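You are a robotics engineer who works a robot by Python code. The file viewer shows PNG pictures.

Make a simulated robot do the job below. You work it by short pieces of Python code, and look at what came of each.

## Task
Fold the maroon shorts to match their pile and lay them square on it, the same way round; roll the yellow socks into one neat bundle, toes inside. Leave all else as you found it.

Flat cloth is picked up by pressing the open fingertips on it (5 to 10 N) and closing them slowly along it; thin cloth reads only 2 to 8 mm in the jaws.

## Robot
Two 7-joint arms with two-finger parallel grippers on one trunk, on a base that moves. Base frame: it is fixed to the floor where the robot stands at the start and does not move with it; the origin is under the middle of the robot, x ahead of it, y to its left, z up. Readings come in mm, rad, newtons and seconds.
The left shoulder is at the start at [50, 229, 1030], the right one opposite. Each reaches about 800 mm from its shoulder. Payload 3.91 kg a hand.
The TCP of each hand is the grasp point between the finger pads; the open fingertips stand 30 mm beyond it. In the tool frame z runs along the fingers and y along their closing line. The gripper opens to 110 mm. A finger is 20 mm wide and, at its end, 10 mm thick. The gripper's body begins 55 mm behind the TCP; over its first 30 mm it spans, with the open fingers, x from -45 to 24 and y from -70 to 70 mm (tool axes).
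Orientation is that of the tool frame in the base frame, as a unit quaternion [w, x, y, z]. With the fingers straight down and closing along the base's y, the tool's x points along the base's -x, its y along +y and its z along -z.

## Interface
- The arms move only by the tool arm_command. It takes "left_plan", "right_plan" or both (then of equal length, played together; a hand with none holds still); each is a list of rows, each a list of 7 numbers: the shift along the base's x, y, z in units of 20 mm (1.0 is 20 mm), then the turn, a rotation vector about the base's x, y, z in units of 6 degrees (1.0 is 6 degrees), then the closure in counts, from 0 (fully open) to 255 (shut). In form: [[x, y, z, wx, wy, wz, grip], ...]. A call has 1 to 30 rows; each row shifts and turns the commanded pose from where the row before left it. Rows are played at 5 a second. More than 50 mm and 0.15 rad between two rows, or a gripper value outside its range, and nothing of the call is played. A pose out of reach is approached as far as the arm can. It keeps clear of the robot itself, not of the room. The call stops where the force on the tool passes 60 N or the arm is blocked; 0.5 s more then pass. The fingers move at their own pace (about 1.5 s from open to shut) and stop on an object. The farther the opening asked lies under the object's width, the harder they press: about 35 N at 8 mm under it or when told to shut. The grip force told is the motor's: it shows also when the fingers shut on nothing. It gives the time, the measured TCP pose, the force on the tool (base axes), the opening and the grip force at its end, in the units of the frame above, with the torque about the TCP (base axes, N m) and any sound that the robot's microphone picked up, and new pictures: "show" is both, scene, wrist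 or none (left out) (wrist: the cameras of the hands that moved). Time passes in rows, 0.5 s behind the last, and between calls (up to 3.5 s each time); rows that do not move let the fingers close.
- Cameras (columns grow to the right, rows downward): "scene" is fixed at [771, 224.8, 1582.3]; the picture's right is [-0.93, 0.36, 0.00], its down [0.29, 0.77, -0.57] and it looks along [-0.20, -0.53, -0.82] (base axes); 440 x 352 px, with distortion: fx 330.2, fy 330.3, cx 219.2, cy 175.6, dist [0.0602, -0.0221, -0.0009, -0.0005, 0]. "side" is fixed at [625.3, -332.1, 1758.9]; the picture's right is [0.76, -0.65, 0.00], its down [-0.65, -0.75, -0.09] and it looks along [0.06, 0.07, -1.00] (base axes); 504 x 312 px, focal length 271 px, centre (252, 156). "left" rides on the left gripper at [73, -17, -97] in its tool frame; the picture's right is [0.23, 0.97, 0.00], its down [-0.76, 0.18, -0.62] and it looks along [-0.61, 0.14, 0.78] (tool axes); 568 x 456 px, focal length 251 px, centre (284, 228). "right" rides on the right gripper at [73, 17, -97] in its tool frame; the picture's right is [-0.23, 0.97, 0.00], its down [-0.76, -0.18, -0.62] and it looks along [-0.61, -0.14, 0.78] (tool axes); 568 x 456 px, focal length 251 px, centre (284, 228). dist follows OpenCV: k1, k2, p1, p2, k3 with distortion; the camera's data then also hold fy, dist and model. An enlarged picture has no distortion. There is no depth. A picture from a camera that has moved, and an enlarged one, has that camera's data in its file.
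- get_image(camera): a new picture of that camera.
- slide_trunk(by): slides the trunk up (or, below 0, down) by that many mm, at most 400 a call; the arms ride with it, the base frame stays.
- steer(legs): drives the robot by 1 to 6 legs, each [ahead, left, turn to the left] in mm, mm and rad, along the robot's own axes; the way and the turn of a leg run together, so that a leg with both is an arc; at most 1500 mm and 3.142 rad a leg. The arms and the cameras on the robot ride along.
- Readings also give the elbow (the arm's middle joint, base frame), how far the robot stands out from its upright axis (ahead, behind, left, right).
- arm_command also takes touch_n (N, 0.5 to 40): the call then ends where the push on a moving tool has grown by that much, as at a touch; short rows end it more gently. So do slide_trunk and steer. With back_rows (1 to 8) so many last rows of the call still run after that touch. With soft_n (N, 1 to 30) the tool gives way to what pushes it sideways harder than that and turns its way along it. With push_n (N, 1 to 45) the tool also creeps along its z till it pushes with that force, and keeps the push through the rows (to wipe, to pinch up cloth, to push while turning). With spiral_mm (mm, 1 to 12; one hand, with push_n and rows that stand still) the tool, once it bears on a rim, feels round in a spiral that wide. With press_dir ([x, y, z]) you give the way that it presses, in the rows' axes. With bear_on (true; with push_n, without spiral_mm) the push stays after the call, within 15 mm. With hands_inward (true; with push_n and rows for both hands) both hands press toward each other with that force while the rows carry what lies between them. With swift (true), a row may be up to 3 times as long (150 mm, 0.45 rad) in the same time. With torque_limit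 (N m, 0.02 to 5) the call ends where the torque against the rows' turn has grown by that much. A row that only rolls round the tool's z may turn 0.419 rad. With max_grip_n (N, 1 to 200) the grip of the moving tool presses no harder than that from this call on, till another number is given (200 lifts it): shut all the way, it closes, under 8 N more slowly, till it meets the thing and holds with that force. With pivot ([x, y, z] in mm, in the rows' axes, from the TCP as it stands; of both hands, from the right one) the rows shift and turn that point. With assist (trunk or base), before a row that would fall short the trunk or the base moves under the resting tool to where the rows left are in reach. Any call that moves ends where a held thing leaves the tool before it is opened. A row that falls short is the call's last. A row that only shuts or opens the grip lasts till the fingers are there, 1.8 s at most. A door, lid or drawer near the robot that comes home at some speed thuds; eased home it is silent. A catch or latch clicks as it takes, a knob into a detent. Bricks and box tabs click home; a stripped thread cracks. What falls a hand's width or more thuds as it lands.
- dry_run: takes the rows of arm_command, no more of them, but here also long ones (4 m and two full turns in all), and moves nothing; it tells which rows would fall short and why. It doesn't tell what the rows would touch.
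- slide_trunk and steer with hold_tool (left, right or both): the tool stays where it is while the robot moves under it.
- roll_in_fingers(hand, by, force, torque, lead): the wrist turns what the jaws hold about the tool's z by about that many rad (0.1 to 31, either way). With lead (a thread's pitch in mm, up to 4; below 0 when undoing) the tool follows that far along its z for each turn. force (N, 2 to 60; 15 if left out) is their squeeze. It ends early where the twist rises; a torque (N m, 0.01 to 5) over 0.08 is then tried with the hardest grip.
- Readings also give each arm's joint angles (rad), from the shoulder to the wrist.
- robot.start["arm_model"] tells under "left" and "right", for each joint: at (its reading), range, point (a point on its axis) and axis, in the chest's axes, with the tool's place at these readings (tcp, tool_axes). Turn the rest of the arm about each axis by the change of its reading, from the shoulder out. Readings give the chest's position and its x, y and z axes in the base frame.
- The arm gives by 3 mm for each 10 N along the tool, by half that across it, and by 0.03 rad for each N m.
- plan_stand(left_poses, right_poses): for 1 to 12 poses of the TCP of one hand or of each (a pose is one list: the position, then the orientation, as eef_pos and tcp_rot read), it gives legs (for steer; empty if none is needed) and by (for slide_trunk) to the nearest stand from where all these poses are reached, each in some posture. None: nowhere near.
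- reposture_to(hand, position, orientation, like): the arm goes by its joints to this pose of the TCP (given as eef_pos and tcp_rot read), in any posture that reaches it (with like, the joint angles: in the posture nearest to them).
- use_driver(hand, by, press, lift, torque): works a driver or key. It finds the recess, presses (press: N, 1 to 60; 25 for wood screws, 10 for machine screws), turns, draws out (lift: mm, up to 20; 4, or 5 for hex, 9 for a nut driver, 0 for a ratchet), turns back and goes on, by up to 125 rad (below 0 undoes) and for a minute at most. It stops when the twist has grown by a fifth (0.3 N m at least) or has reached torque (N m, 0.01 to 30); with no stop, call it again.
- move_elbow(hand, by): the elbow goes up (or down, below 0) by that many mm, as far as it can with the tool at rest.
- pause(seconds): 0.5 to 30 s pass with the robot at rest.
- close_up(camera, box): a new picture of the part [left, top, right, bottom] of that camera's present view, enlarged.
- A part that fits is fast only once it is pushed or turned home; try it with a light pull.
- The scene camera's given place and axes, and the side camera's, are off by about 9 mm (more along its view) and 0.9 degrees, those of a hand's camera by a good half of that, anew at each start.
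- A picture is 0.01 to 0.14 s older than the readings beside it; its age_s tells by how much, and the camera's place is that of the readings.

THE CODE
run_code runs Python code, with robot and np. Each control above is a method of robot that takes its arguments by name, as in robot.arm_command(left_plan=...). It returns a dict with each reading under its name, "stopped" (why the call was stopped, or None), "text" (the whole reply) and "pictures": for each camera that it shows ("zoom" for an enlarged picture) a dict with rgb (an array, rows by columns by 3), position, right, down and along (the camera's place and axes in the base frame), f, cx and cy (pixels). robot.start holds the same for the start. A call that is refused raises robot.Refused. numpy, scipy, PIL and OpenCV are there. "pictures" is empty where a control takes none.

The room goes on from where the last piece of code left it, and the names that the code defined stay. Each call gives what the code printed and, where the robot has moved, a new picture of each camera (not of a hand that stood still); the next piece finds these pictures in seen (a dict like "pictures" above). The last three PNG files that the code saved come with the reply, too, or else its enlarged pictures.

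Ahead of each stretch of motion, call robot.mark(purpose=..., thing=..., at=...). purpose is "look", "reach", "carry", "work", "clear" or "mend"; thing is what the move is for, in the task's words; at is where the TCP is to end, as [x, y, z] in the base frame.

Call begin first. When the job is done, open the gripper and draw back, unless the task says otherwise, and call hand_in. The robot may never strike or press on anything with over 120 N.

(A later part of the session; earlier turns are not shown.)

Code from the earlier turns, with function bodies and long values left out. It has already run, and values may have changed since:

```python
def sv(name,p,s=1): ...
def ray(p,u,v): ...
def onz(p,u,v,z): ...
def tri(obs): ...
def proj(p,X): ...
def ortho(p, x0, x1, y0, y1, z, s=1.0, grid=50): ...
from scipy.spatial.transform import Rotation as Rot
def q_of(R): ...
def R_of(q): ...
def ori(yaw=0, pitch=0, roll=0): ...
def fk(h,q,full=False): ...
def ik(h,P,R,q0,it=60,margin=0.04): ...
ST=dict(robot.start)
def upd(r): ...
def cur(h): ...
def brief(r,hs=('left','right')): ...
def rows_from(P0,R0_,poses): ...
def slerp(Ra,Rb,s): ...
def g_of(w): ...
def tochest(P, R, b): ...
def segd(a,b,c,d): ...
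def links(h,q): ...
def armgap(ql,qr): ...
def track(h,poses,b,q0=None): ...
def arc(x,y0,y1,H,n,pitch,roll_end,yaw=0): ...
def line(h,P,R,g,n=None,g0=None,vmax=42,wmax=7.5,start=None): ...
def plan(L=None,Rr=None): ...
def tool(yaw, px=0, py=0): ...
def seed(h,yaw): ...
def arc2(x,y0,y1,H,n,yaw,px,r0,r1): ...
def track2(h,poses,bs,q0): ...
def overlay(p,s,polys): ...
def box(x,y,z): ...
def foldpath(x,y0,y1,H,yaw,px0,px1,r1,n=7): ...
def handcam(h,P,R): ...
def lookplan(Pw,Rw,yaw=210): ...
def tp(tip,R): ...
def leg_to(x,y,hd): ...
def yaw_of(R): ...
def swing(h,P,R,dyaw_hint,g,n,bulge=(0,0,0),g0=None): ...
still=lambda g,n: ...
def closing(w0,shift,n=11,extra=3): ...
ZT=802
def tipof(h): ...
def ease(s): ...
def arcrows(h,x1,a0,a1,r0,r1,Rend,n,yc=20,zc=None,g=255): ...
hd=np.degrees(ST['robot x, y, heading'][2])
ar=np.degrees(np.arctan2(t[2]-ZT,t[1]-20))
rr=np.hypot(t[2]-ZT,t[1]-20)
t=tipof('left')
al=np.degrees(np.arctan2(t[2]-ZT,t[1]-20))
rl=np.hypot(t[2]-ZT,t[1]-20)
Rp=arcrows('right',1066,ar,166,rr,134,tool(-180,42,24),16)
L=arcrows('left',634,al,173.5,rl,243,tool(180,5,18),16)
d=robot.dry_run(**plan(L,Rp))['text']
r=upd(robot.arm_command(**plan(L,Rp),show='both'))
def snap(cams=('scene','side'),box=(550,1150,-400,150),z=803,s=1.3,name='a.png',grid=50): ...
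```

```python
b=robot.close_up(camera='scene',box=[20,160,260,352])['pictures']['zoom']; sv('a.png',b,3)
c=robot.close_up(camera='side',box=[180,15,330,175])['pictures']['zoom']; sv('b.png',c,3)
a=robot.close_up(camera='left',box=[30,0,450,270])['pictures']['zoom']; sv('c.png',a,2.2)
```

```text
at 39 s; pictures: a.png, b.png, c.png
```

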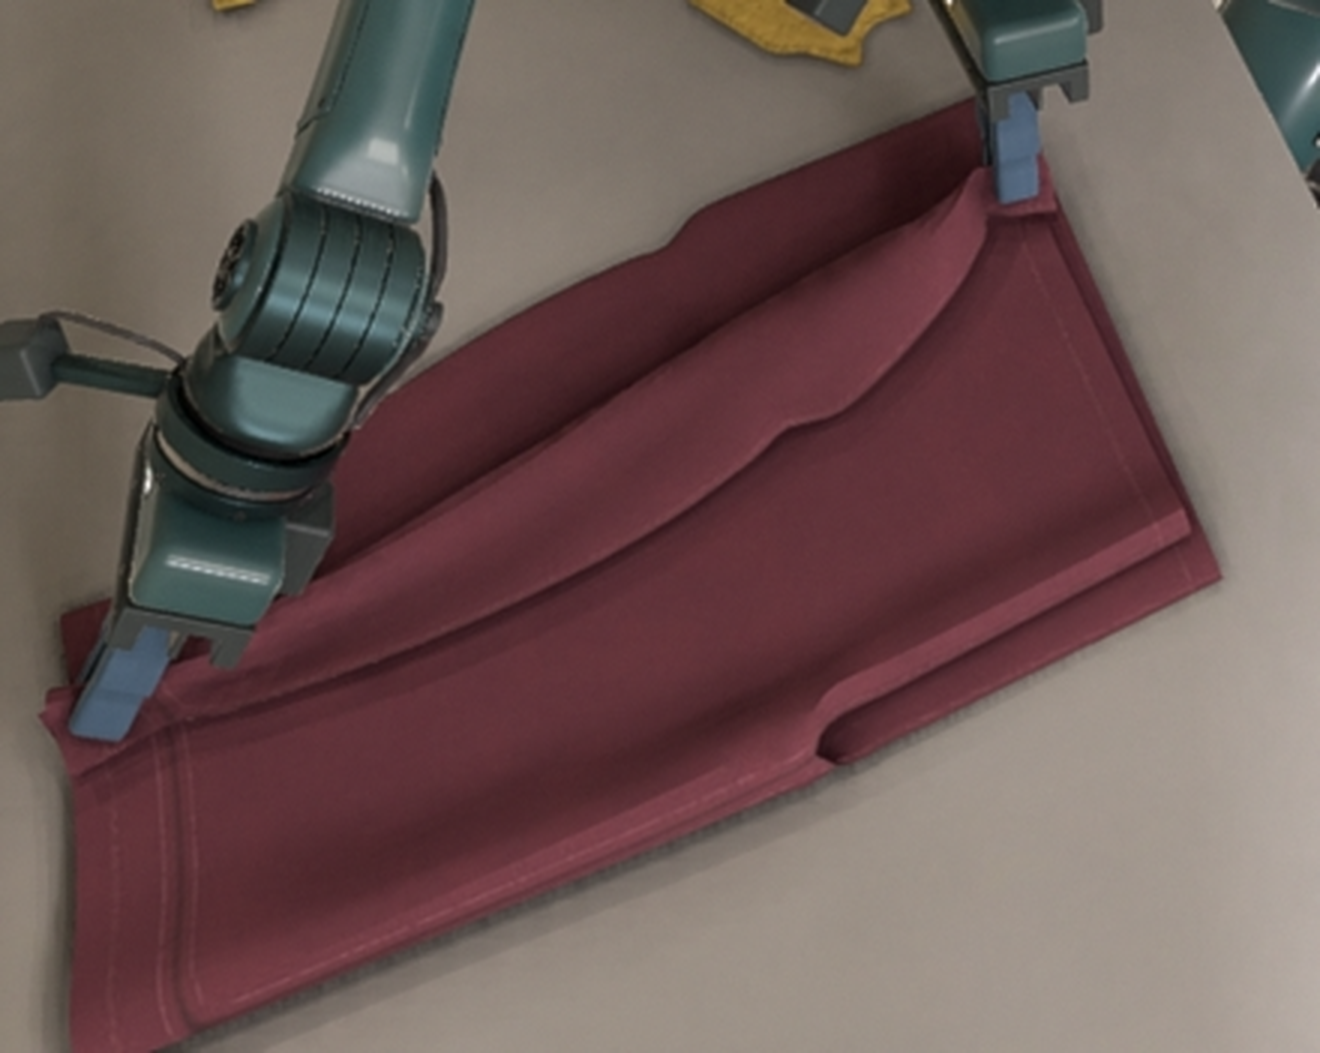

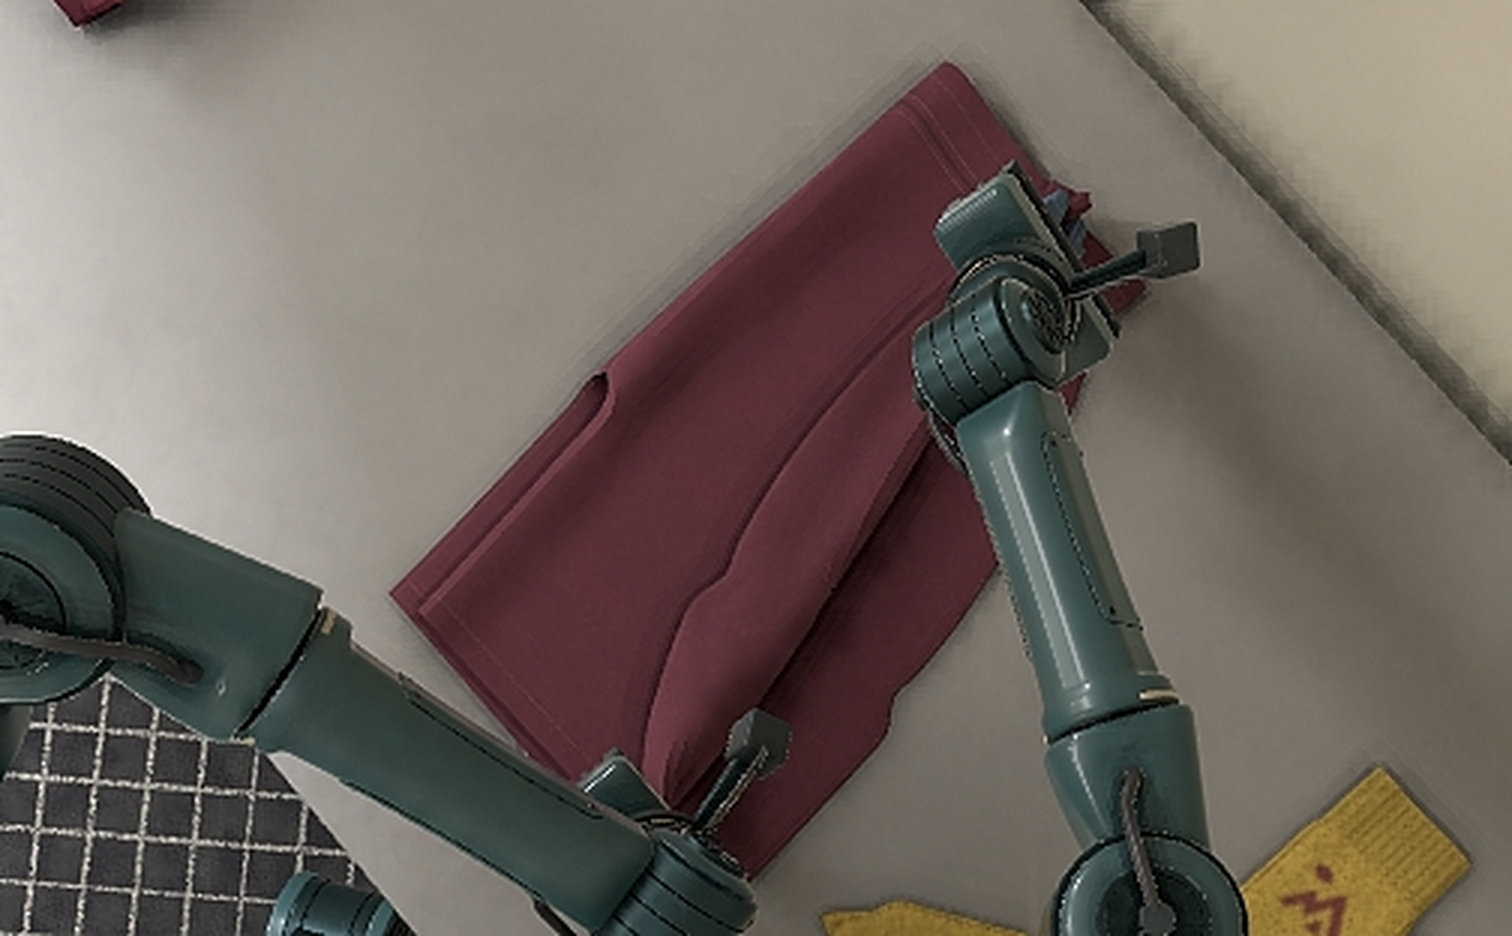

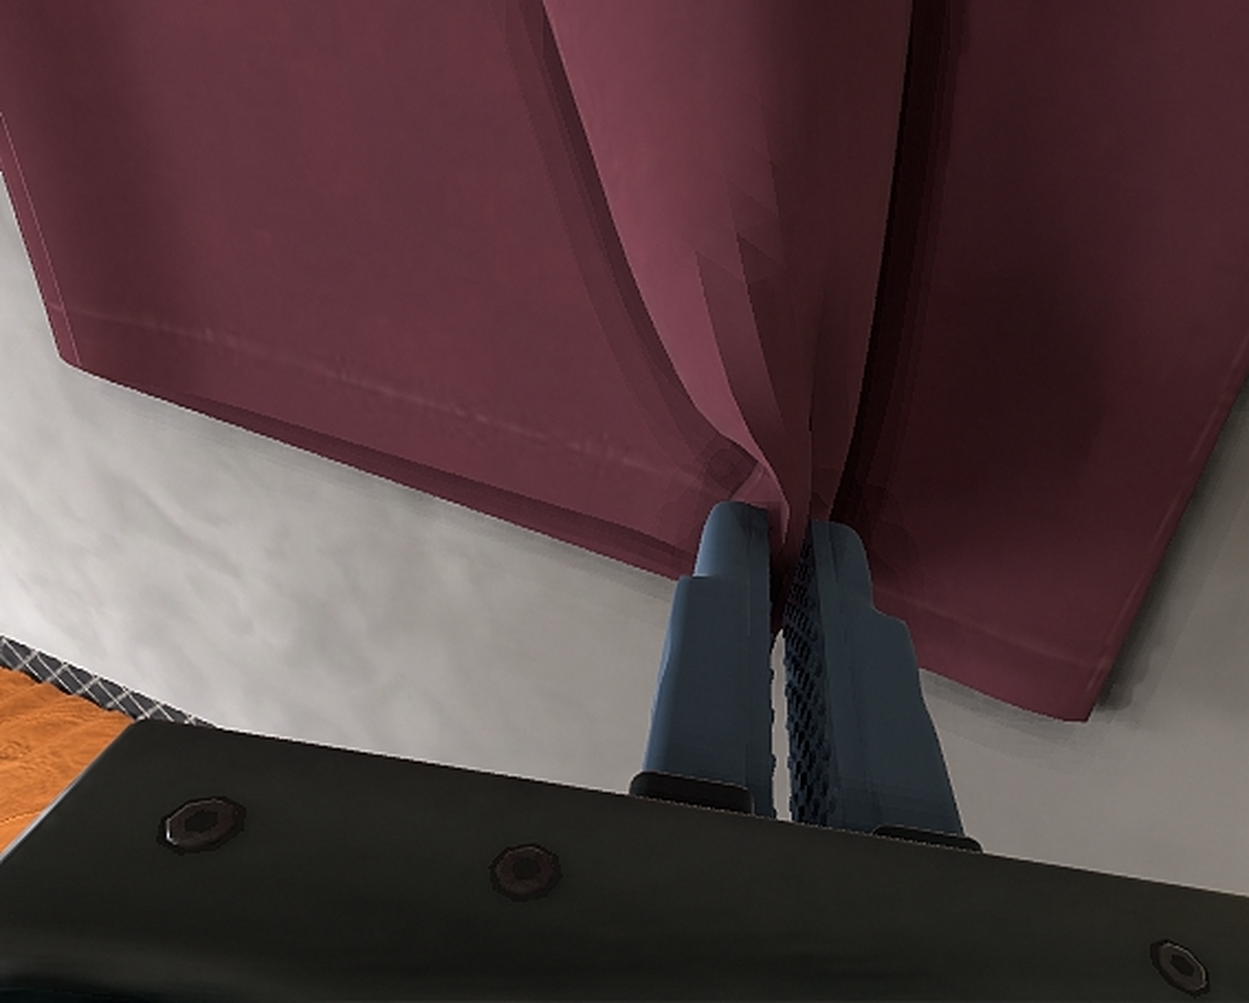

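```python
def polar(h):
    t=tipof(h); return np.degrees(np.arctan2(t[2]-ZT,t[1]-20)),np.hypot(t[2]-ZT,t[1]-20)
def arcs(h,keys,n,g=255):
    # keys: list of (x,angle,radius,R); smooth through them
    a,rr=polar(h); K=[(tipof(h)[0],a,rr,cur(h)[1])]+keys; out=[]
    for k0,k1,m in zip(K[:-1],K[1:],n):
        for i in range(1,m+1):
            u=ease(i/m); x,a,rr=[k0[j]+(k1[j]-k0[j])*u for j in range(3)]
            out.append(tp([x,20+rr*np.cos(np.radians(a)),ZT+rr*np.sin(np.radians(a))],slerp(k0[3],k1[3],u))+(g,))
    return out
L=arcs('left',[(633,132,226,tool(180,5,18)),(631,170.5,221,tool(180,5,22))],(8,9))
Rp=arcs('right',[(1067,148,130,tool(-180,42,24)),(1067,163,133,tool(-180,42,26))],(8,9))
print([round(np.linalg.norm((a[0]+30*a[1][:,2])-(b[0]+30*b[1][:,2]))) for a,b in zip(L,Rp)])
d=robot.dry_run(**plan(L,Rp))['text']; print(d)
if 'every row' in d:
    robot.mark(purpose='mend',thing='maroon shorts',at=L[-1][0].round().tolist())
    r=upd(robot.arm_command(**plan(L,Rp))); brief(r); snap()
```

```text
[446, 445, 445, 445, 445, 446, 447, 447, 447, 446, 445, 445, 445, 445, 445, 445, 445]
every row is in reach
t 43.0 stopped: None base [306.4, -292.1, 0.521] chest [306.4, -291.6, 1030.8]
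left p [626.9, -209.1, 866.7] tip [ 629.6 -197.9  839. ] z [ 0.09  0.37 -0.92] y [-0.   -0.93 -0.37] F [-0.2, 0.0, -0.6] w 6.3 gf 25.0 q [2.098, -0.267, -1.888, 1.714, -1.276, 1.433, 1.3]
right p [1046.7, -117.1, 861.0] tip [1066.7 -107.2  840.9] z [ 0.67  0.33 -0.67] y [ 0.   -0.9  -0.44] F [-1.4, -0.3, -0.7] w 8.4 gf 34.3 q [1.548, 0.496, -1.677, 1.101, -2.19, 0.853, 1.583]
left joints allow a turn about the tool's z of: [4.363, -1.745] | right joints allow a turn about the tool's z of: [1.92, -4.712] | stops so far: 1
at 43 s; pictures: scene, right, left, side, a.png
```

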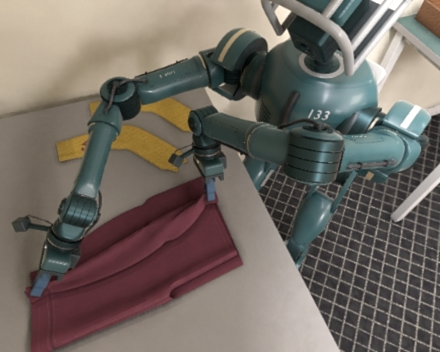

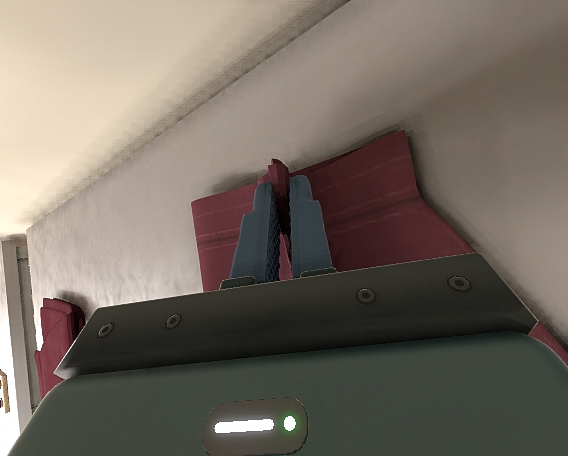

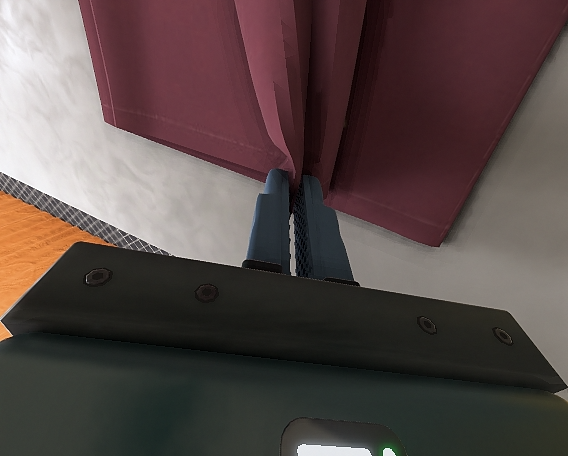

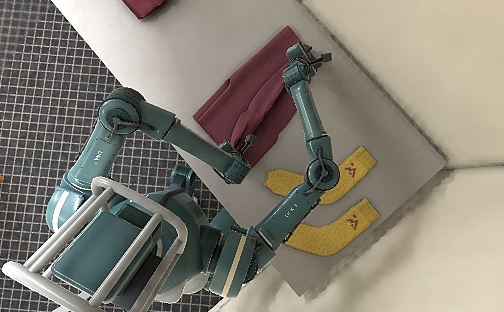

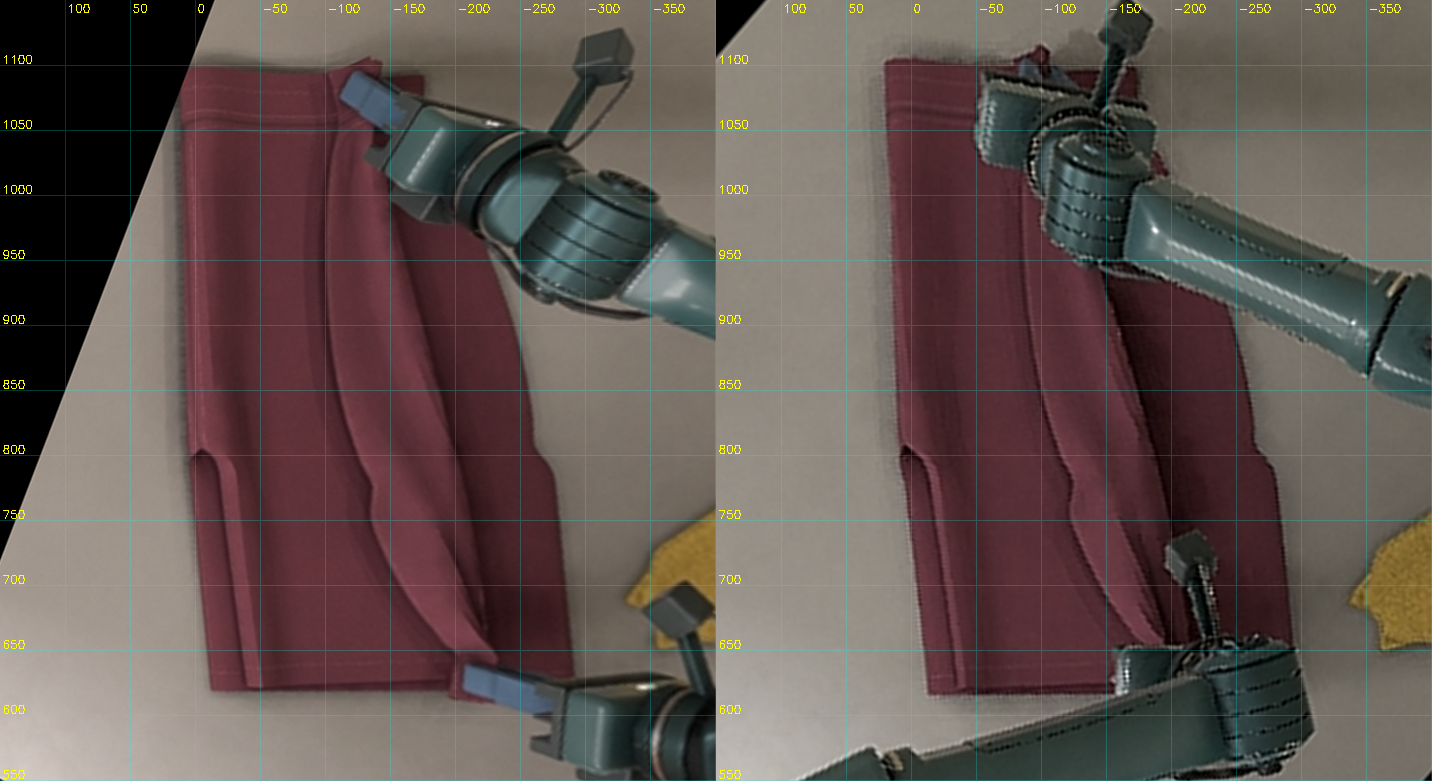

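```python
b=robot.close_up(camera='scene',box=[155,235,255,315])['pictures']['zoom']; sv('a.png',b,3); Zs1=b
c=robot.close_up(camera='side',box=[185,65,245,130])['pictures']['zoom']; sv('b.png',c,3); Zs2=c
a=robot.close_up(camera='left',box=[70,40,360,230])['pictures']['zoom']; sv('c.png',a,2.2)
```

```text
at 43 s; pictures: a.png, b.png, c.png
```

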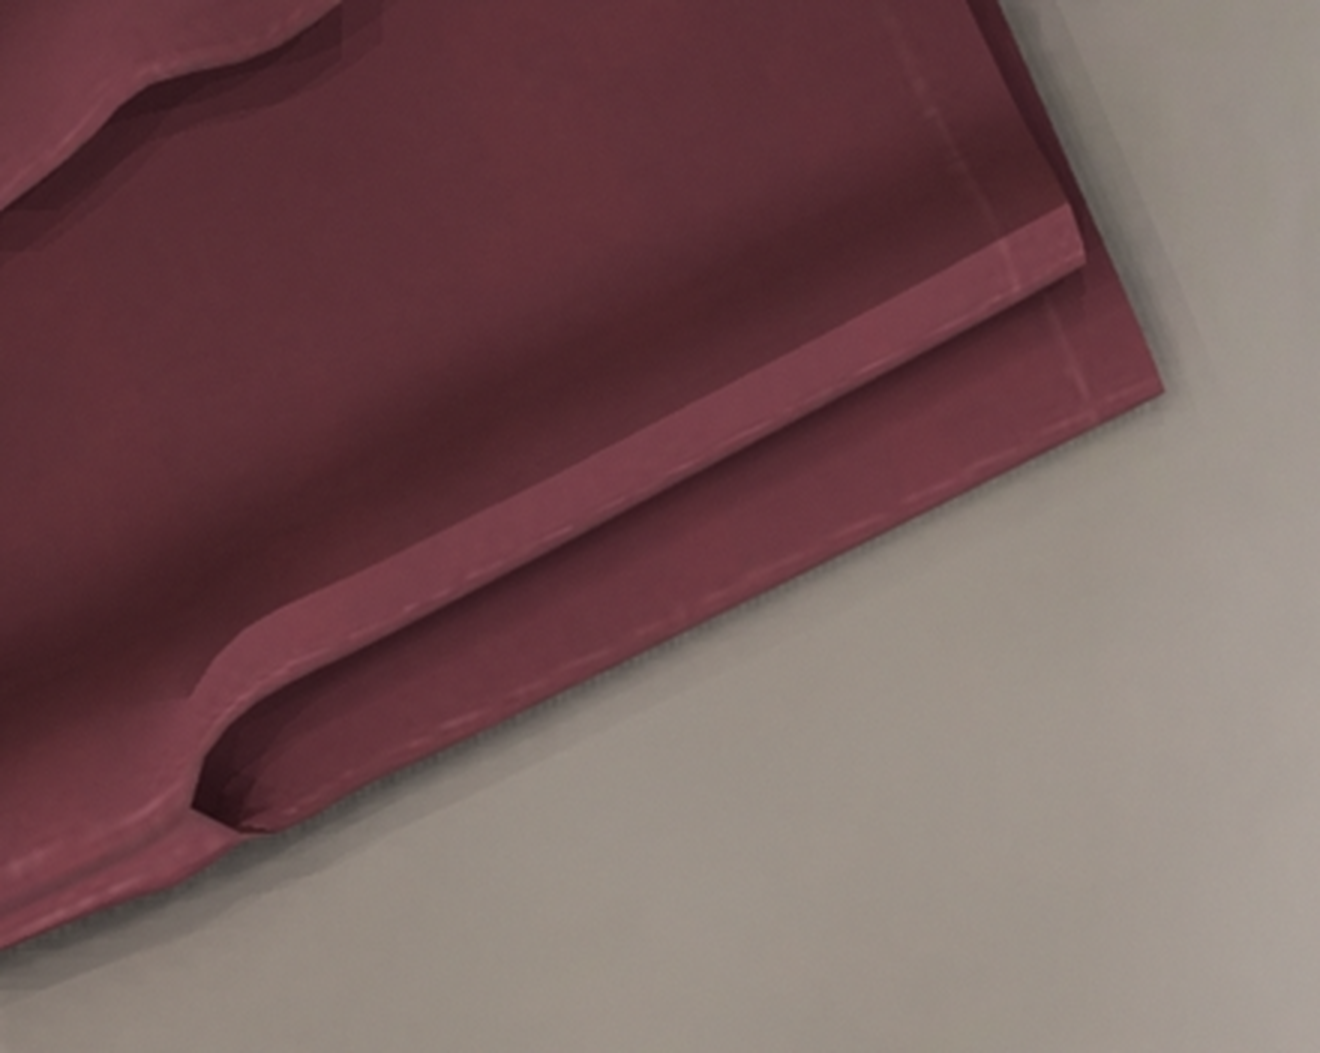

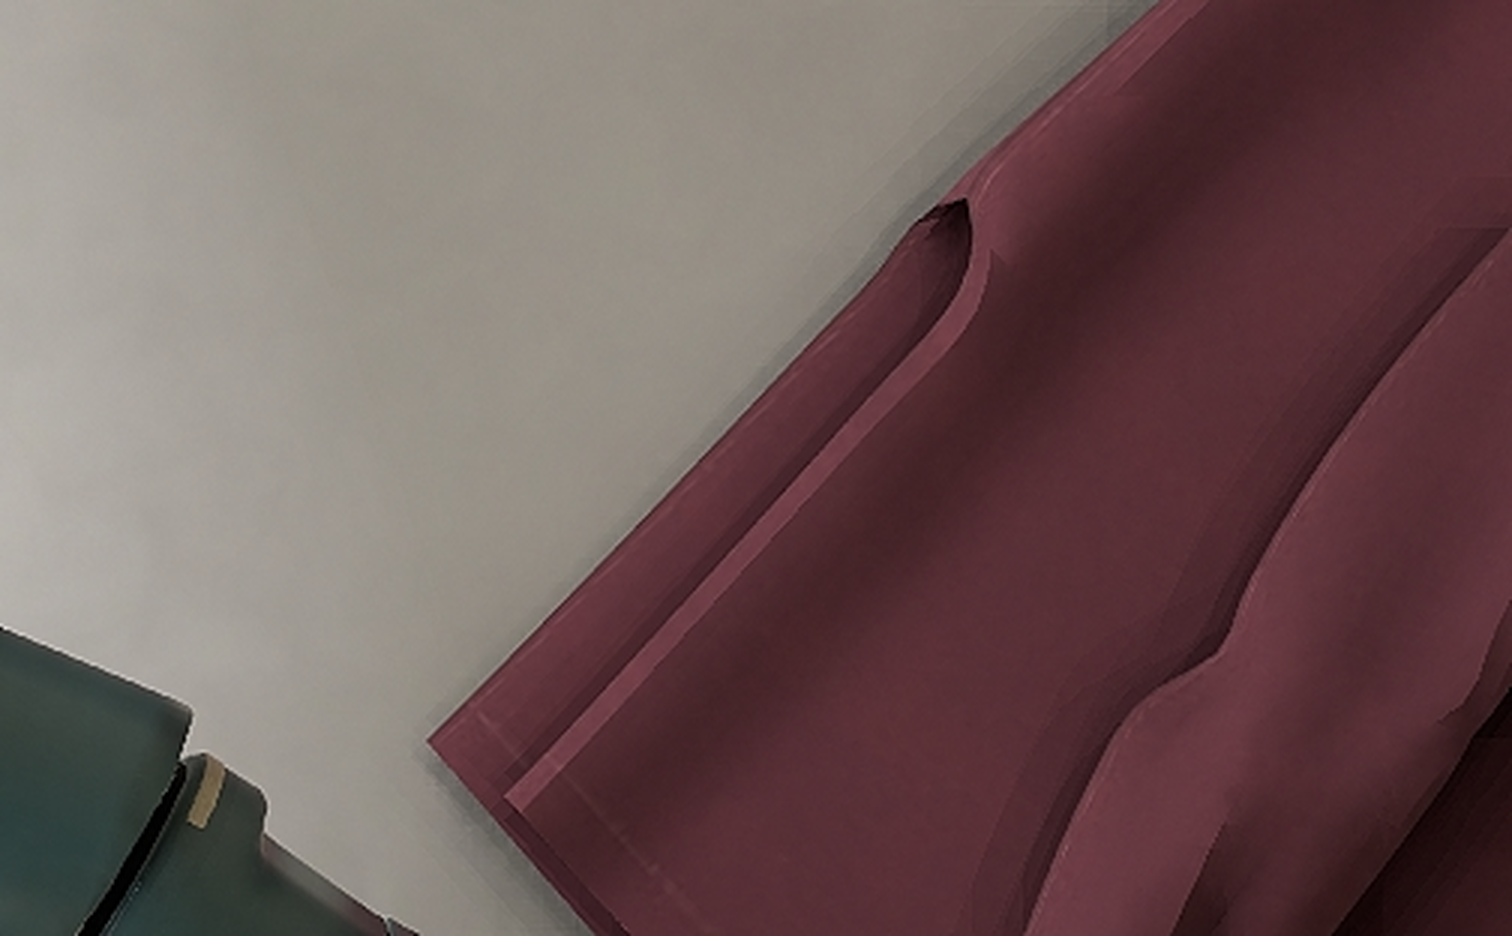

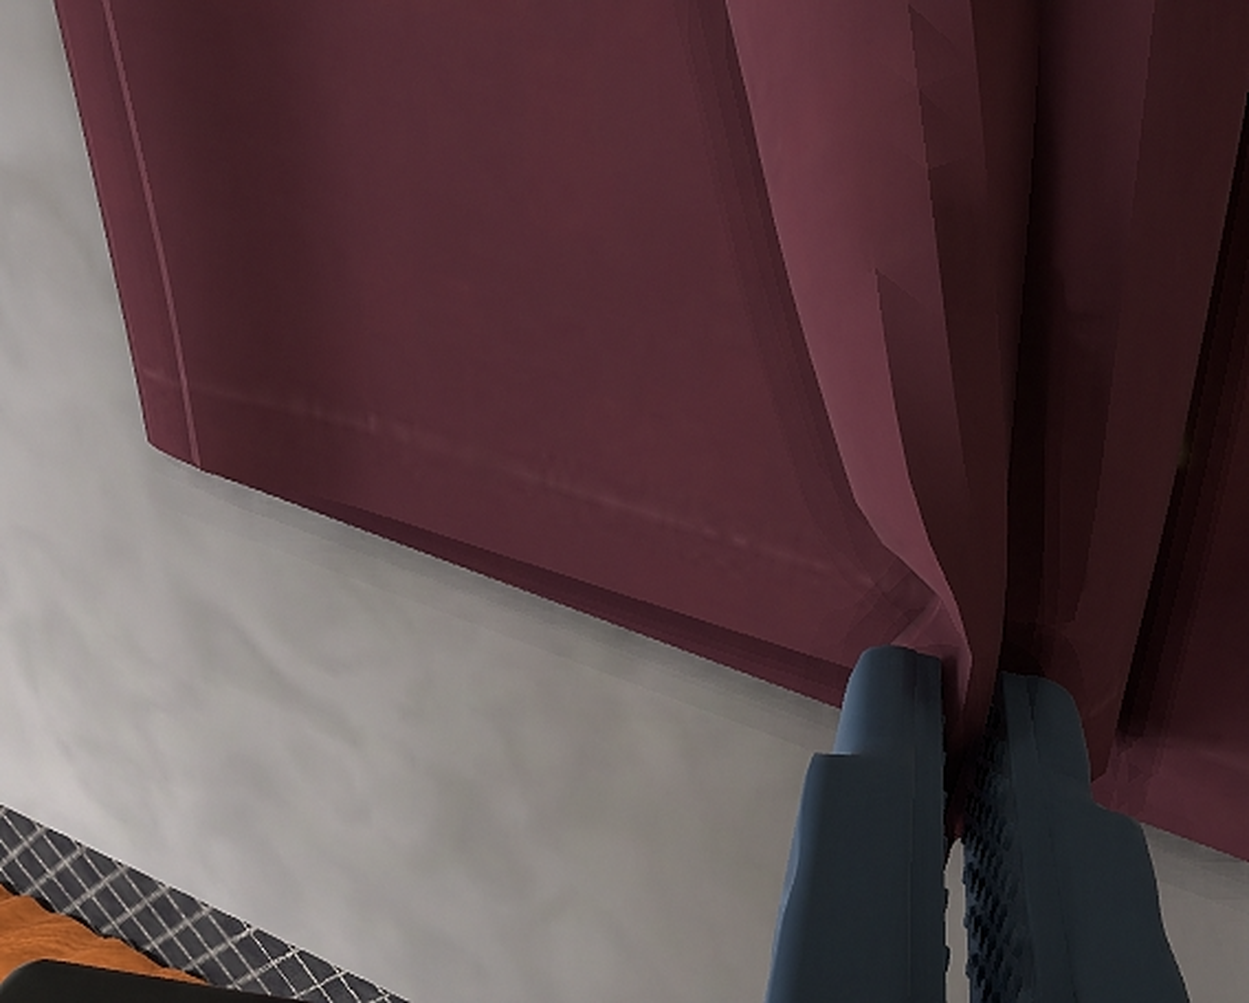

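```python
print('top inseam corner',tri([(Zs1,1083/3,262/3),(Zs2,505/3,798/3)]),'lower',tri([(Zs1,1165/3,390/3),(Zs2,427/3,740/3)]))
L=arcs('left',[(635,102,211,tool(180,2,10)),(631,171.5,222,tool(180,5,22))],(12,14))
Rp=arcs('right',[(1063,125,128,tool(-180,43,12)),(1067,163,133,tool(-180,42,26))],(12,14))
print([round(np.linalg.norm((a[0]+30*a[1][:,2])-(b[0]+30*b[1][:,2]))) for a,b in zip(L,Rp)])
d=robot.dry_run(**plan(L,Rp))['text']; print(d)
if 'every row' in d:
    robot.mark(purpose='mend',thing='maroon shorts',at=L[-1][0].round().tolist())
    r=upd(robot.arm_command(**plan(L,Rp))); brief(r); snap()
```

```text
top inseam corner (array([622.04, -39.04, 803.46]), [0.9, 0.9]) lower (array([616.49, -13.03, 797.61]), [0.7, 0.7])
[446, 445, 444, 443, 442, 441, 441, 441, 441, 441, 441, 441, 441, 441, 440, 440, 440, 441, 441, 442, 442, 443, 444, 445, 445, 446]
every row is in reach
t 49.0 stopped: None base [306.5, -292.1, 0.521] chest [306.6, -291.8, 1029.2]
left p [628.4, -209.3, 864.7] tip [ 631.2 -198.1  837. ] z [ 0.09  0.37 -0.92] y [ 0.   -0.93 -0.38] F [0.2, 0.2, 0.7] w 6.3 gf 25.1 q [2.091, -0.276, -1.888, 1.707, -1.285, 1.438, 1.307]
right p [1046.7, -116.8, 861.3] tip [1066.8 -107.   841.3] z [ 0.67  0.33 -0.67] y [-0.   -0.9  -0.44] F [-0.5, -0.5, -0.9] w 8.4 gf 34.6 q [1.56, 0.492, -1.7, 1.103, -2.187, 0.853, 1.602]
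left joints allow a turn about the tool's z of: [4.363, -1.571] | right joints allow a turn about the tool's z of: [1.92, -4.712] | stops so far: 1
at 49 s; pictures: scene, side, a.png
```

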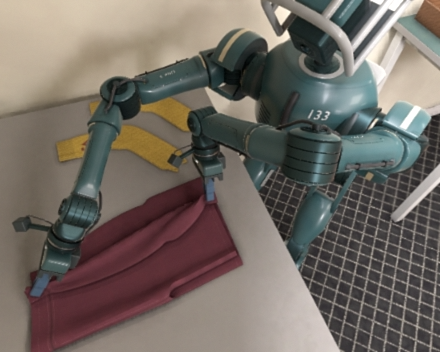

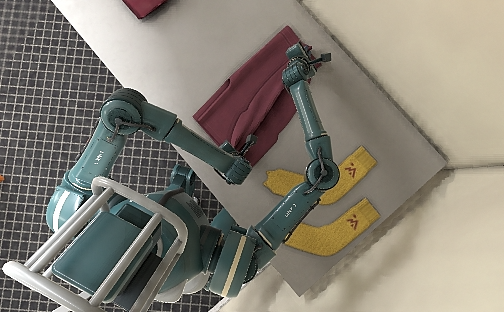

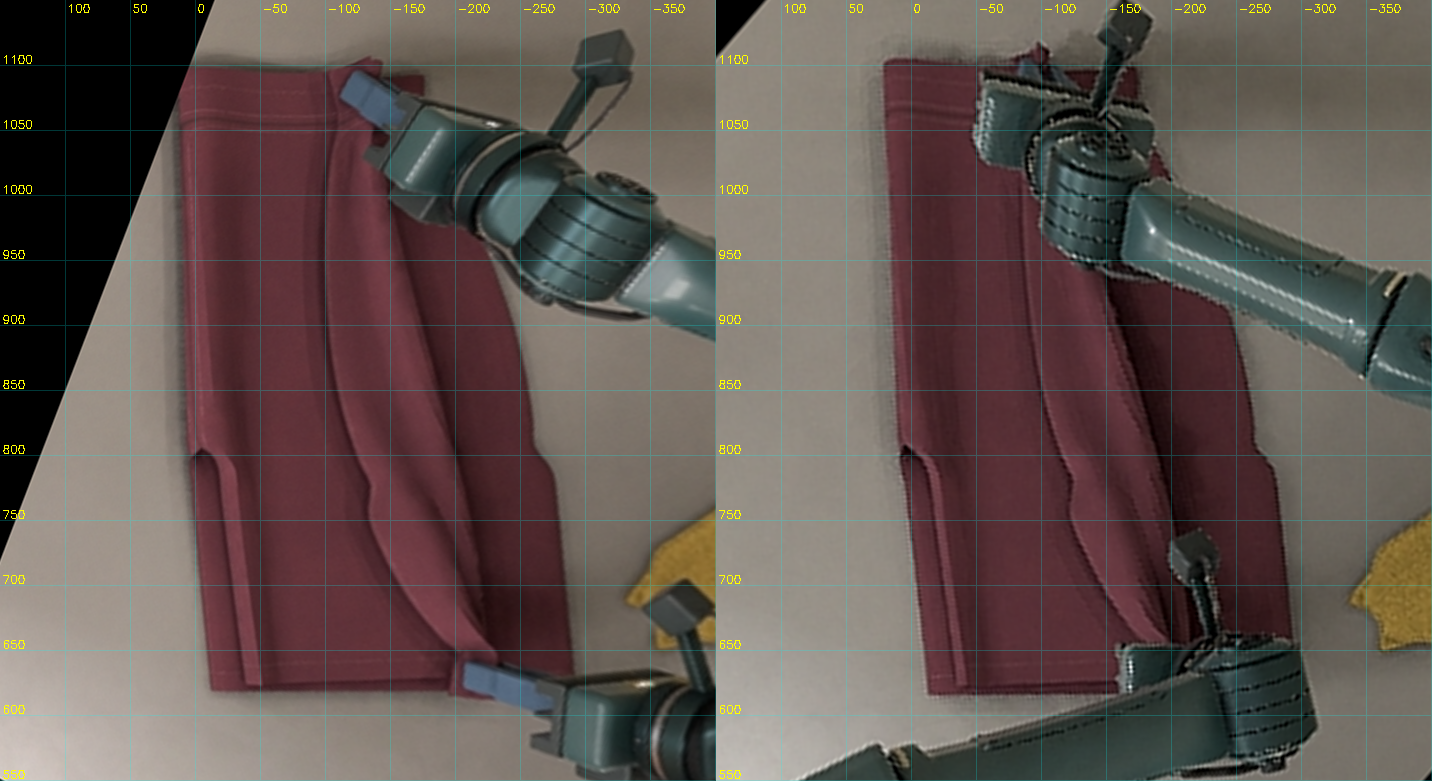

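```python
def seq(h,keys):
    # keys: (tip,R,grip,n)
    t0=tipof(h);Ra=cur(h)[1];out=[]
    for tip,R,g,n in keys:
        tip=np.array(tip,float)
        for i in range(1,n+1):
            u=ease(i/n); out.append(tp(t0+(tip-t0)*u,slerp(Ra,R,u))+(g,))
        t0=tip;Ra=R
    return out
Rl=cur('left')[1];Rr_=cur('right')[1]
L=seq('left',[([631,-213,836],Rl,255,2),([631,-222,838],Rl,g_of(60),4),([631,-250,900],tool(180,5,15),g_of(60),5)])
Rp=seq('right',[([1067,-110,840],Rr_,255,2),([1067,-118,842],Rr_,g_of(60),4),([1045,-150,905],tool(-180,40,20),g_of(60),5)])
d=robot.dry_run(**plan(L,Rp))['text']; print(d)
if 'every row' in d:
    robot.mark(purpose='clear',thing='maroon shorts',at=L[-1][0].round().tolist())
    r=upd(robot.arm_command(**plan(L,Rp))); brief(r); snap()
```

```text
every row is in reach
t 51.8 stopped: None base [306.4, -292.1, 0.521] chest [306.5, -291.9, 1029.4]
left p [625.1, -258.3, 928.7] tip [ 627.5 -250.4  899.9] z [ 0.08  0.26 -0.96] y [-0.   -0.96 -0.26] F [0.0, 1.1, -0.2] w 59.6 gf 0.1 q [2.154, -0.29, -1.714, 1.606, -1.161, 1.503, 1.262]
right p [1025.4, -157.4, 925.8] tip [1044.7 -149.5  904.2] z [ 0.64  0.26 -0.72] y [-0.   -0.94 -0.35] F [-0.9, 0.3, 0.1] w 59.7 gf 0.0 q [1.714, 0.616, -1.7, 1.29, -2.053, 1.054, 1.485]
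left joints allow a turn about the tool's z of: [4.363, -1.745] | right joints allow a turn about the tool's z of: [1.571, -4.538] | stops so far: 1
at 52 s; pictures: scene, right, left, side, a.png
```

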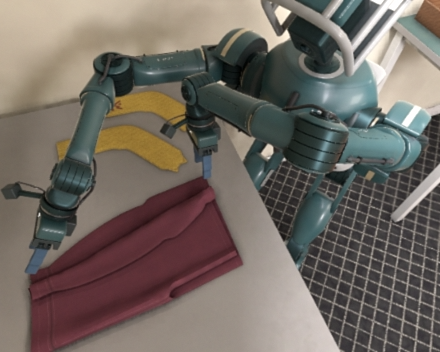

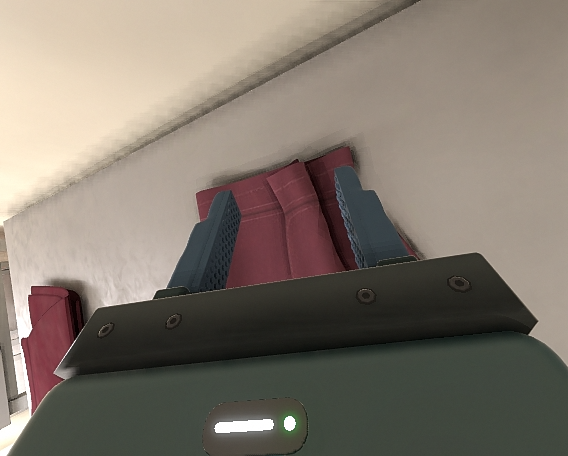

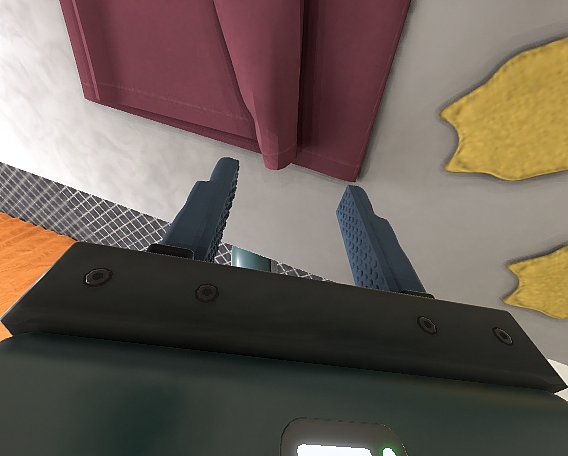

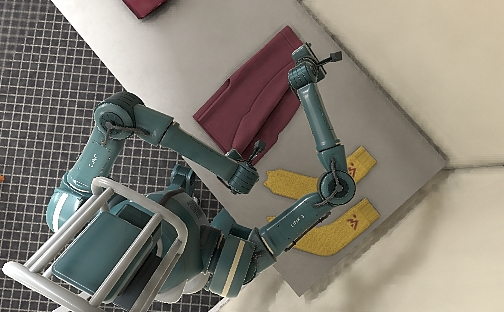

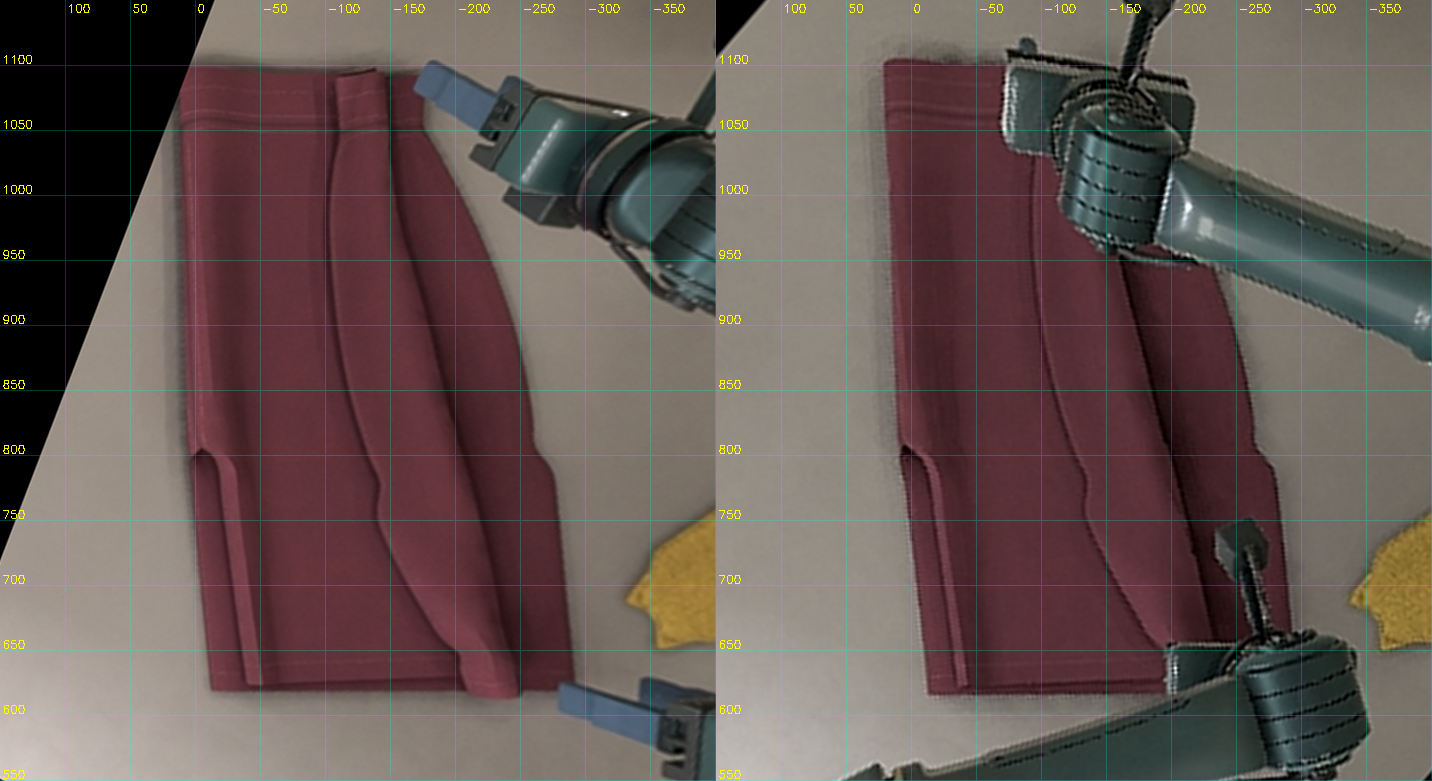

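```python
def swingto(h,tip,R,hint,g,n,bulge=(0,0,0)): return swing(h,*tp(tip,R),hint,g,n,bulge)
def seq_from(p,keys):
    t0=p[0]+30*p[1][:,2];Ra=p[1];out=[]
    for tip,R,g,n in keys:
        tip=np.array(tip,float)
        for i in range(1,n+1):
            u=ease(i/n); out.append(tp(t0+(tip-t0)*u,slerp(Ra,R,u))+(g,))
        t0=tip;Ra=R
    return out
def lean(yaw,a):
    # lean about the closing axis: a>0 puts the fingertips toward the camera's side
    return ori(yaw)@Rot.from_euler('y',a,degrees=True).as_matrix()
print(lean(90,10)[:,2],lean(-90,10)[:,2])
RlA=lean(106,0);RlB=lean(98,0);RrA=lean(-90,18);RrB=lean(-74,12)
L=swingto('left',[745,-112,850],RlA,-75,0,14,(0,0,15)); Rp=swingto('right',[955,-72,853],RrA,90,0,14,(0,0,15))
L+=seq_from(L[-1],[([745,-112,812],RlA,0,4)]); Rp+=seq_from(Rp[-1],[([955,-72,815],RrA,0,4)])
L2=seq_from(L[-1],[([748,-262,812],RlB,0,10)]); R2=seq_from(Rp[-1],[([958,-212,814],RrB,0,10)])
print(robot.dry_run(**plan(L+L2,Rp+R2))['text'])
```

```text
[-0.   -0.17 -0.98] [-0.    0.17 -0.98]
every row is in reach
at 52 s; pictures: scene, side
```

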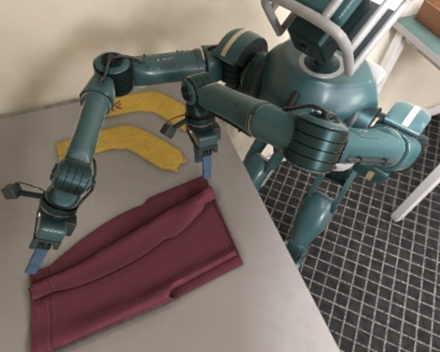

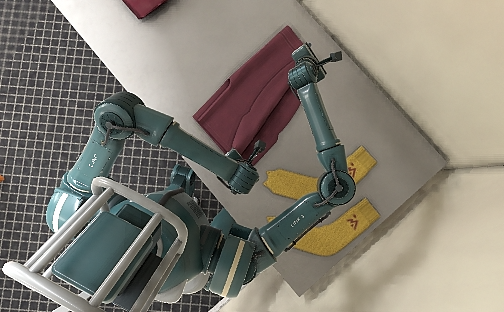

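```python
robot.mark(purpose='mend',thing='maroon shorts',at=L[-1][0].round().tolist())
r=upd(robot.arm_command(**plan(L,Rp),show='wrist')); brief(r)
```

```text
t 55.8 stopped: None base [306.4, -292.1, 0.521] chest [306.7, -291.8, 1029.3]
left p [748.2, -112.4, 842.0] tip [ 748.2 -112.3  812. ] z [-0.  0. -1.] y [-0.96 -0.28 -0.  ] F [0.2, -0.7, -0.7] w 110.0 gf 0.1 q [1.71, 0.007, -1.759, 1.276, -1.381, 1.436, -0.562]
right p [956.0, -81.5, 844.8] tip [956.  -72.2 816.3] z [-0.    0.31 -0.95] y [ 1.  0. -0.] F [0.3, 0.3, 0.4] w 109.7 gf 0.0 q [1.55, 0.257, -1.527, 0.656, -1.415, 1.332, -0.679]
left joints allow a turn about the tool's z of: [2.443, -3.665] | right joints allow a turn about the tool's z of: [3.665, -2.269] | stops so far: 1
at 56 s; pictures: scene, right, left, side
```

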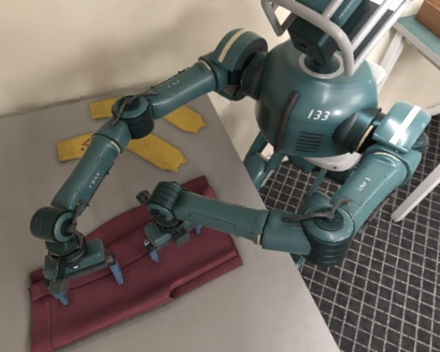

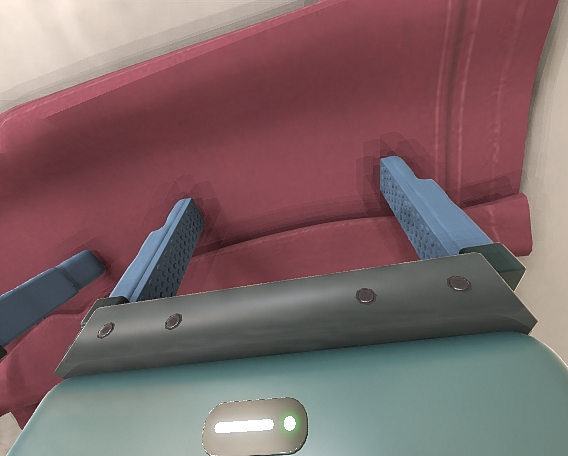

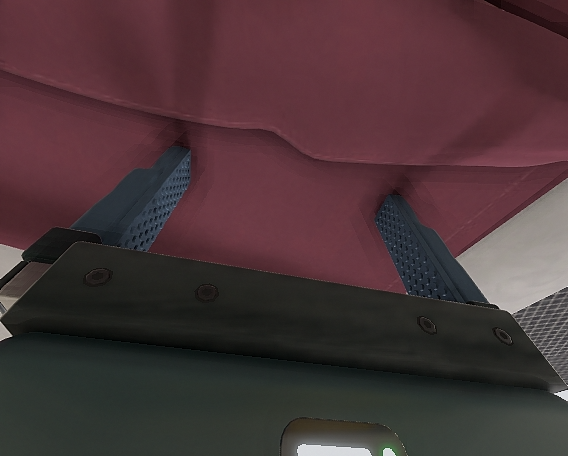

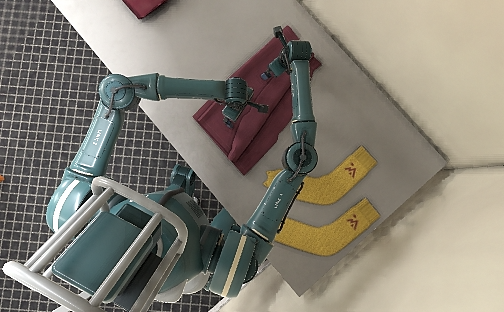

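```python
a=robot.close_up(camera='left',box=[120,90,250,200])['pictures']['zoom']; b=robot.close_up(camera='right',box=[30,170,230,330])['pictures']['zoom']
sv('a.png',np.hstack([a['rgb'],b['rgb']]),1.3)
```

```text
at 56 s; pictures: a.png
```

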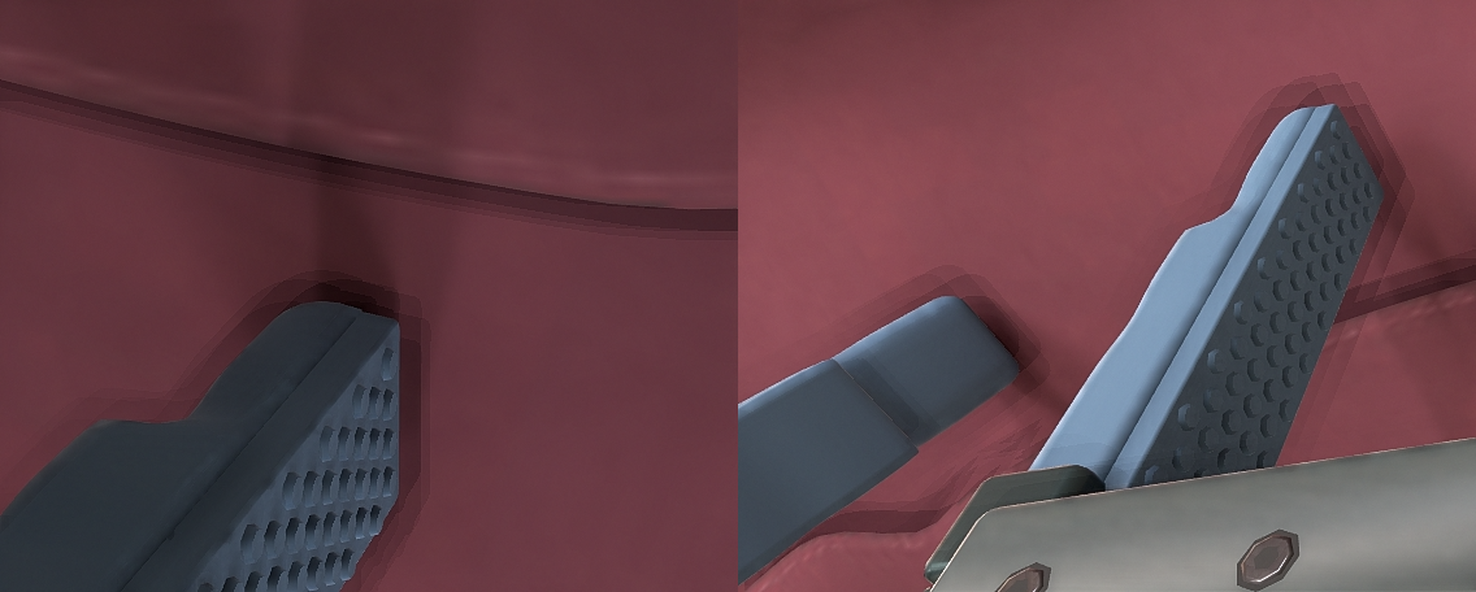

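```python
L=seq('left',[([747,-190,812.5],slerp(RlA,RlB,.5),0,7)]); Rp=seq('right',[([957,-145,815],slerp(RrA,RrB,.5),0,7)])
robot.mark(purpose='mend',thing='maroon shorts',at=L[-1][0].round().tolist())
r=upd(robot.arm_command(**plan(L,Rp))); brief(r); snap()
```

```text
t 57.8 stopped: None base [306.5, -292.1, 0.521] chest [306.6, -291.8, 1029.3]
left p [746.9, -190.1, 841.4] tip [ 746.8 -190.2  811.4] z [-0. -0. -1.] y [-0.98 -0.2   0.  ] F [-0.7, 0.8, -0.1] w 110.0 gf 0.1 q [1.703, -0.169, -1.737, 1.211, -1.379, 1.442, -0.529]
right p [957.6, -152.9, 843.9] tip [ 956.7 -145.1  815. ] z [-0.03  0.26 -0.96] y [0.99 0.14 0.01] F [-0.1, 0.6, -0.2] w 109.7 gf 0.1 q [1.55, 0.482, -1.536, 0.915, -1.421, 1.386, -0.775]
left joints allow a turn about the tool's z of: [2.443, -3.665] | right joints allow a turn about the tool's z of: [3.84, -2.094] | stops so far: 1
at 58 s; pictures: scene, right, left, side, a.png
```

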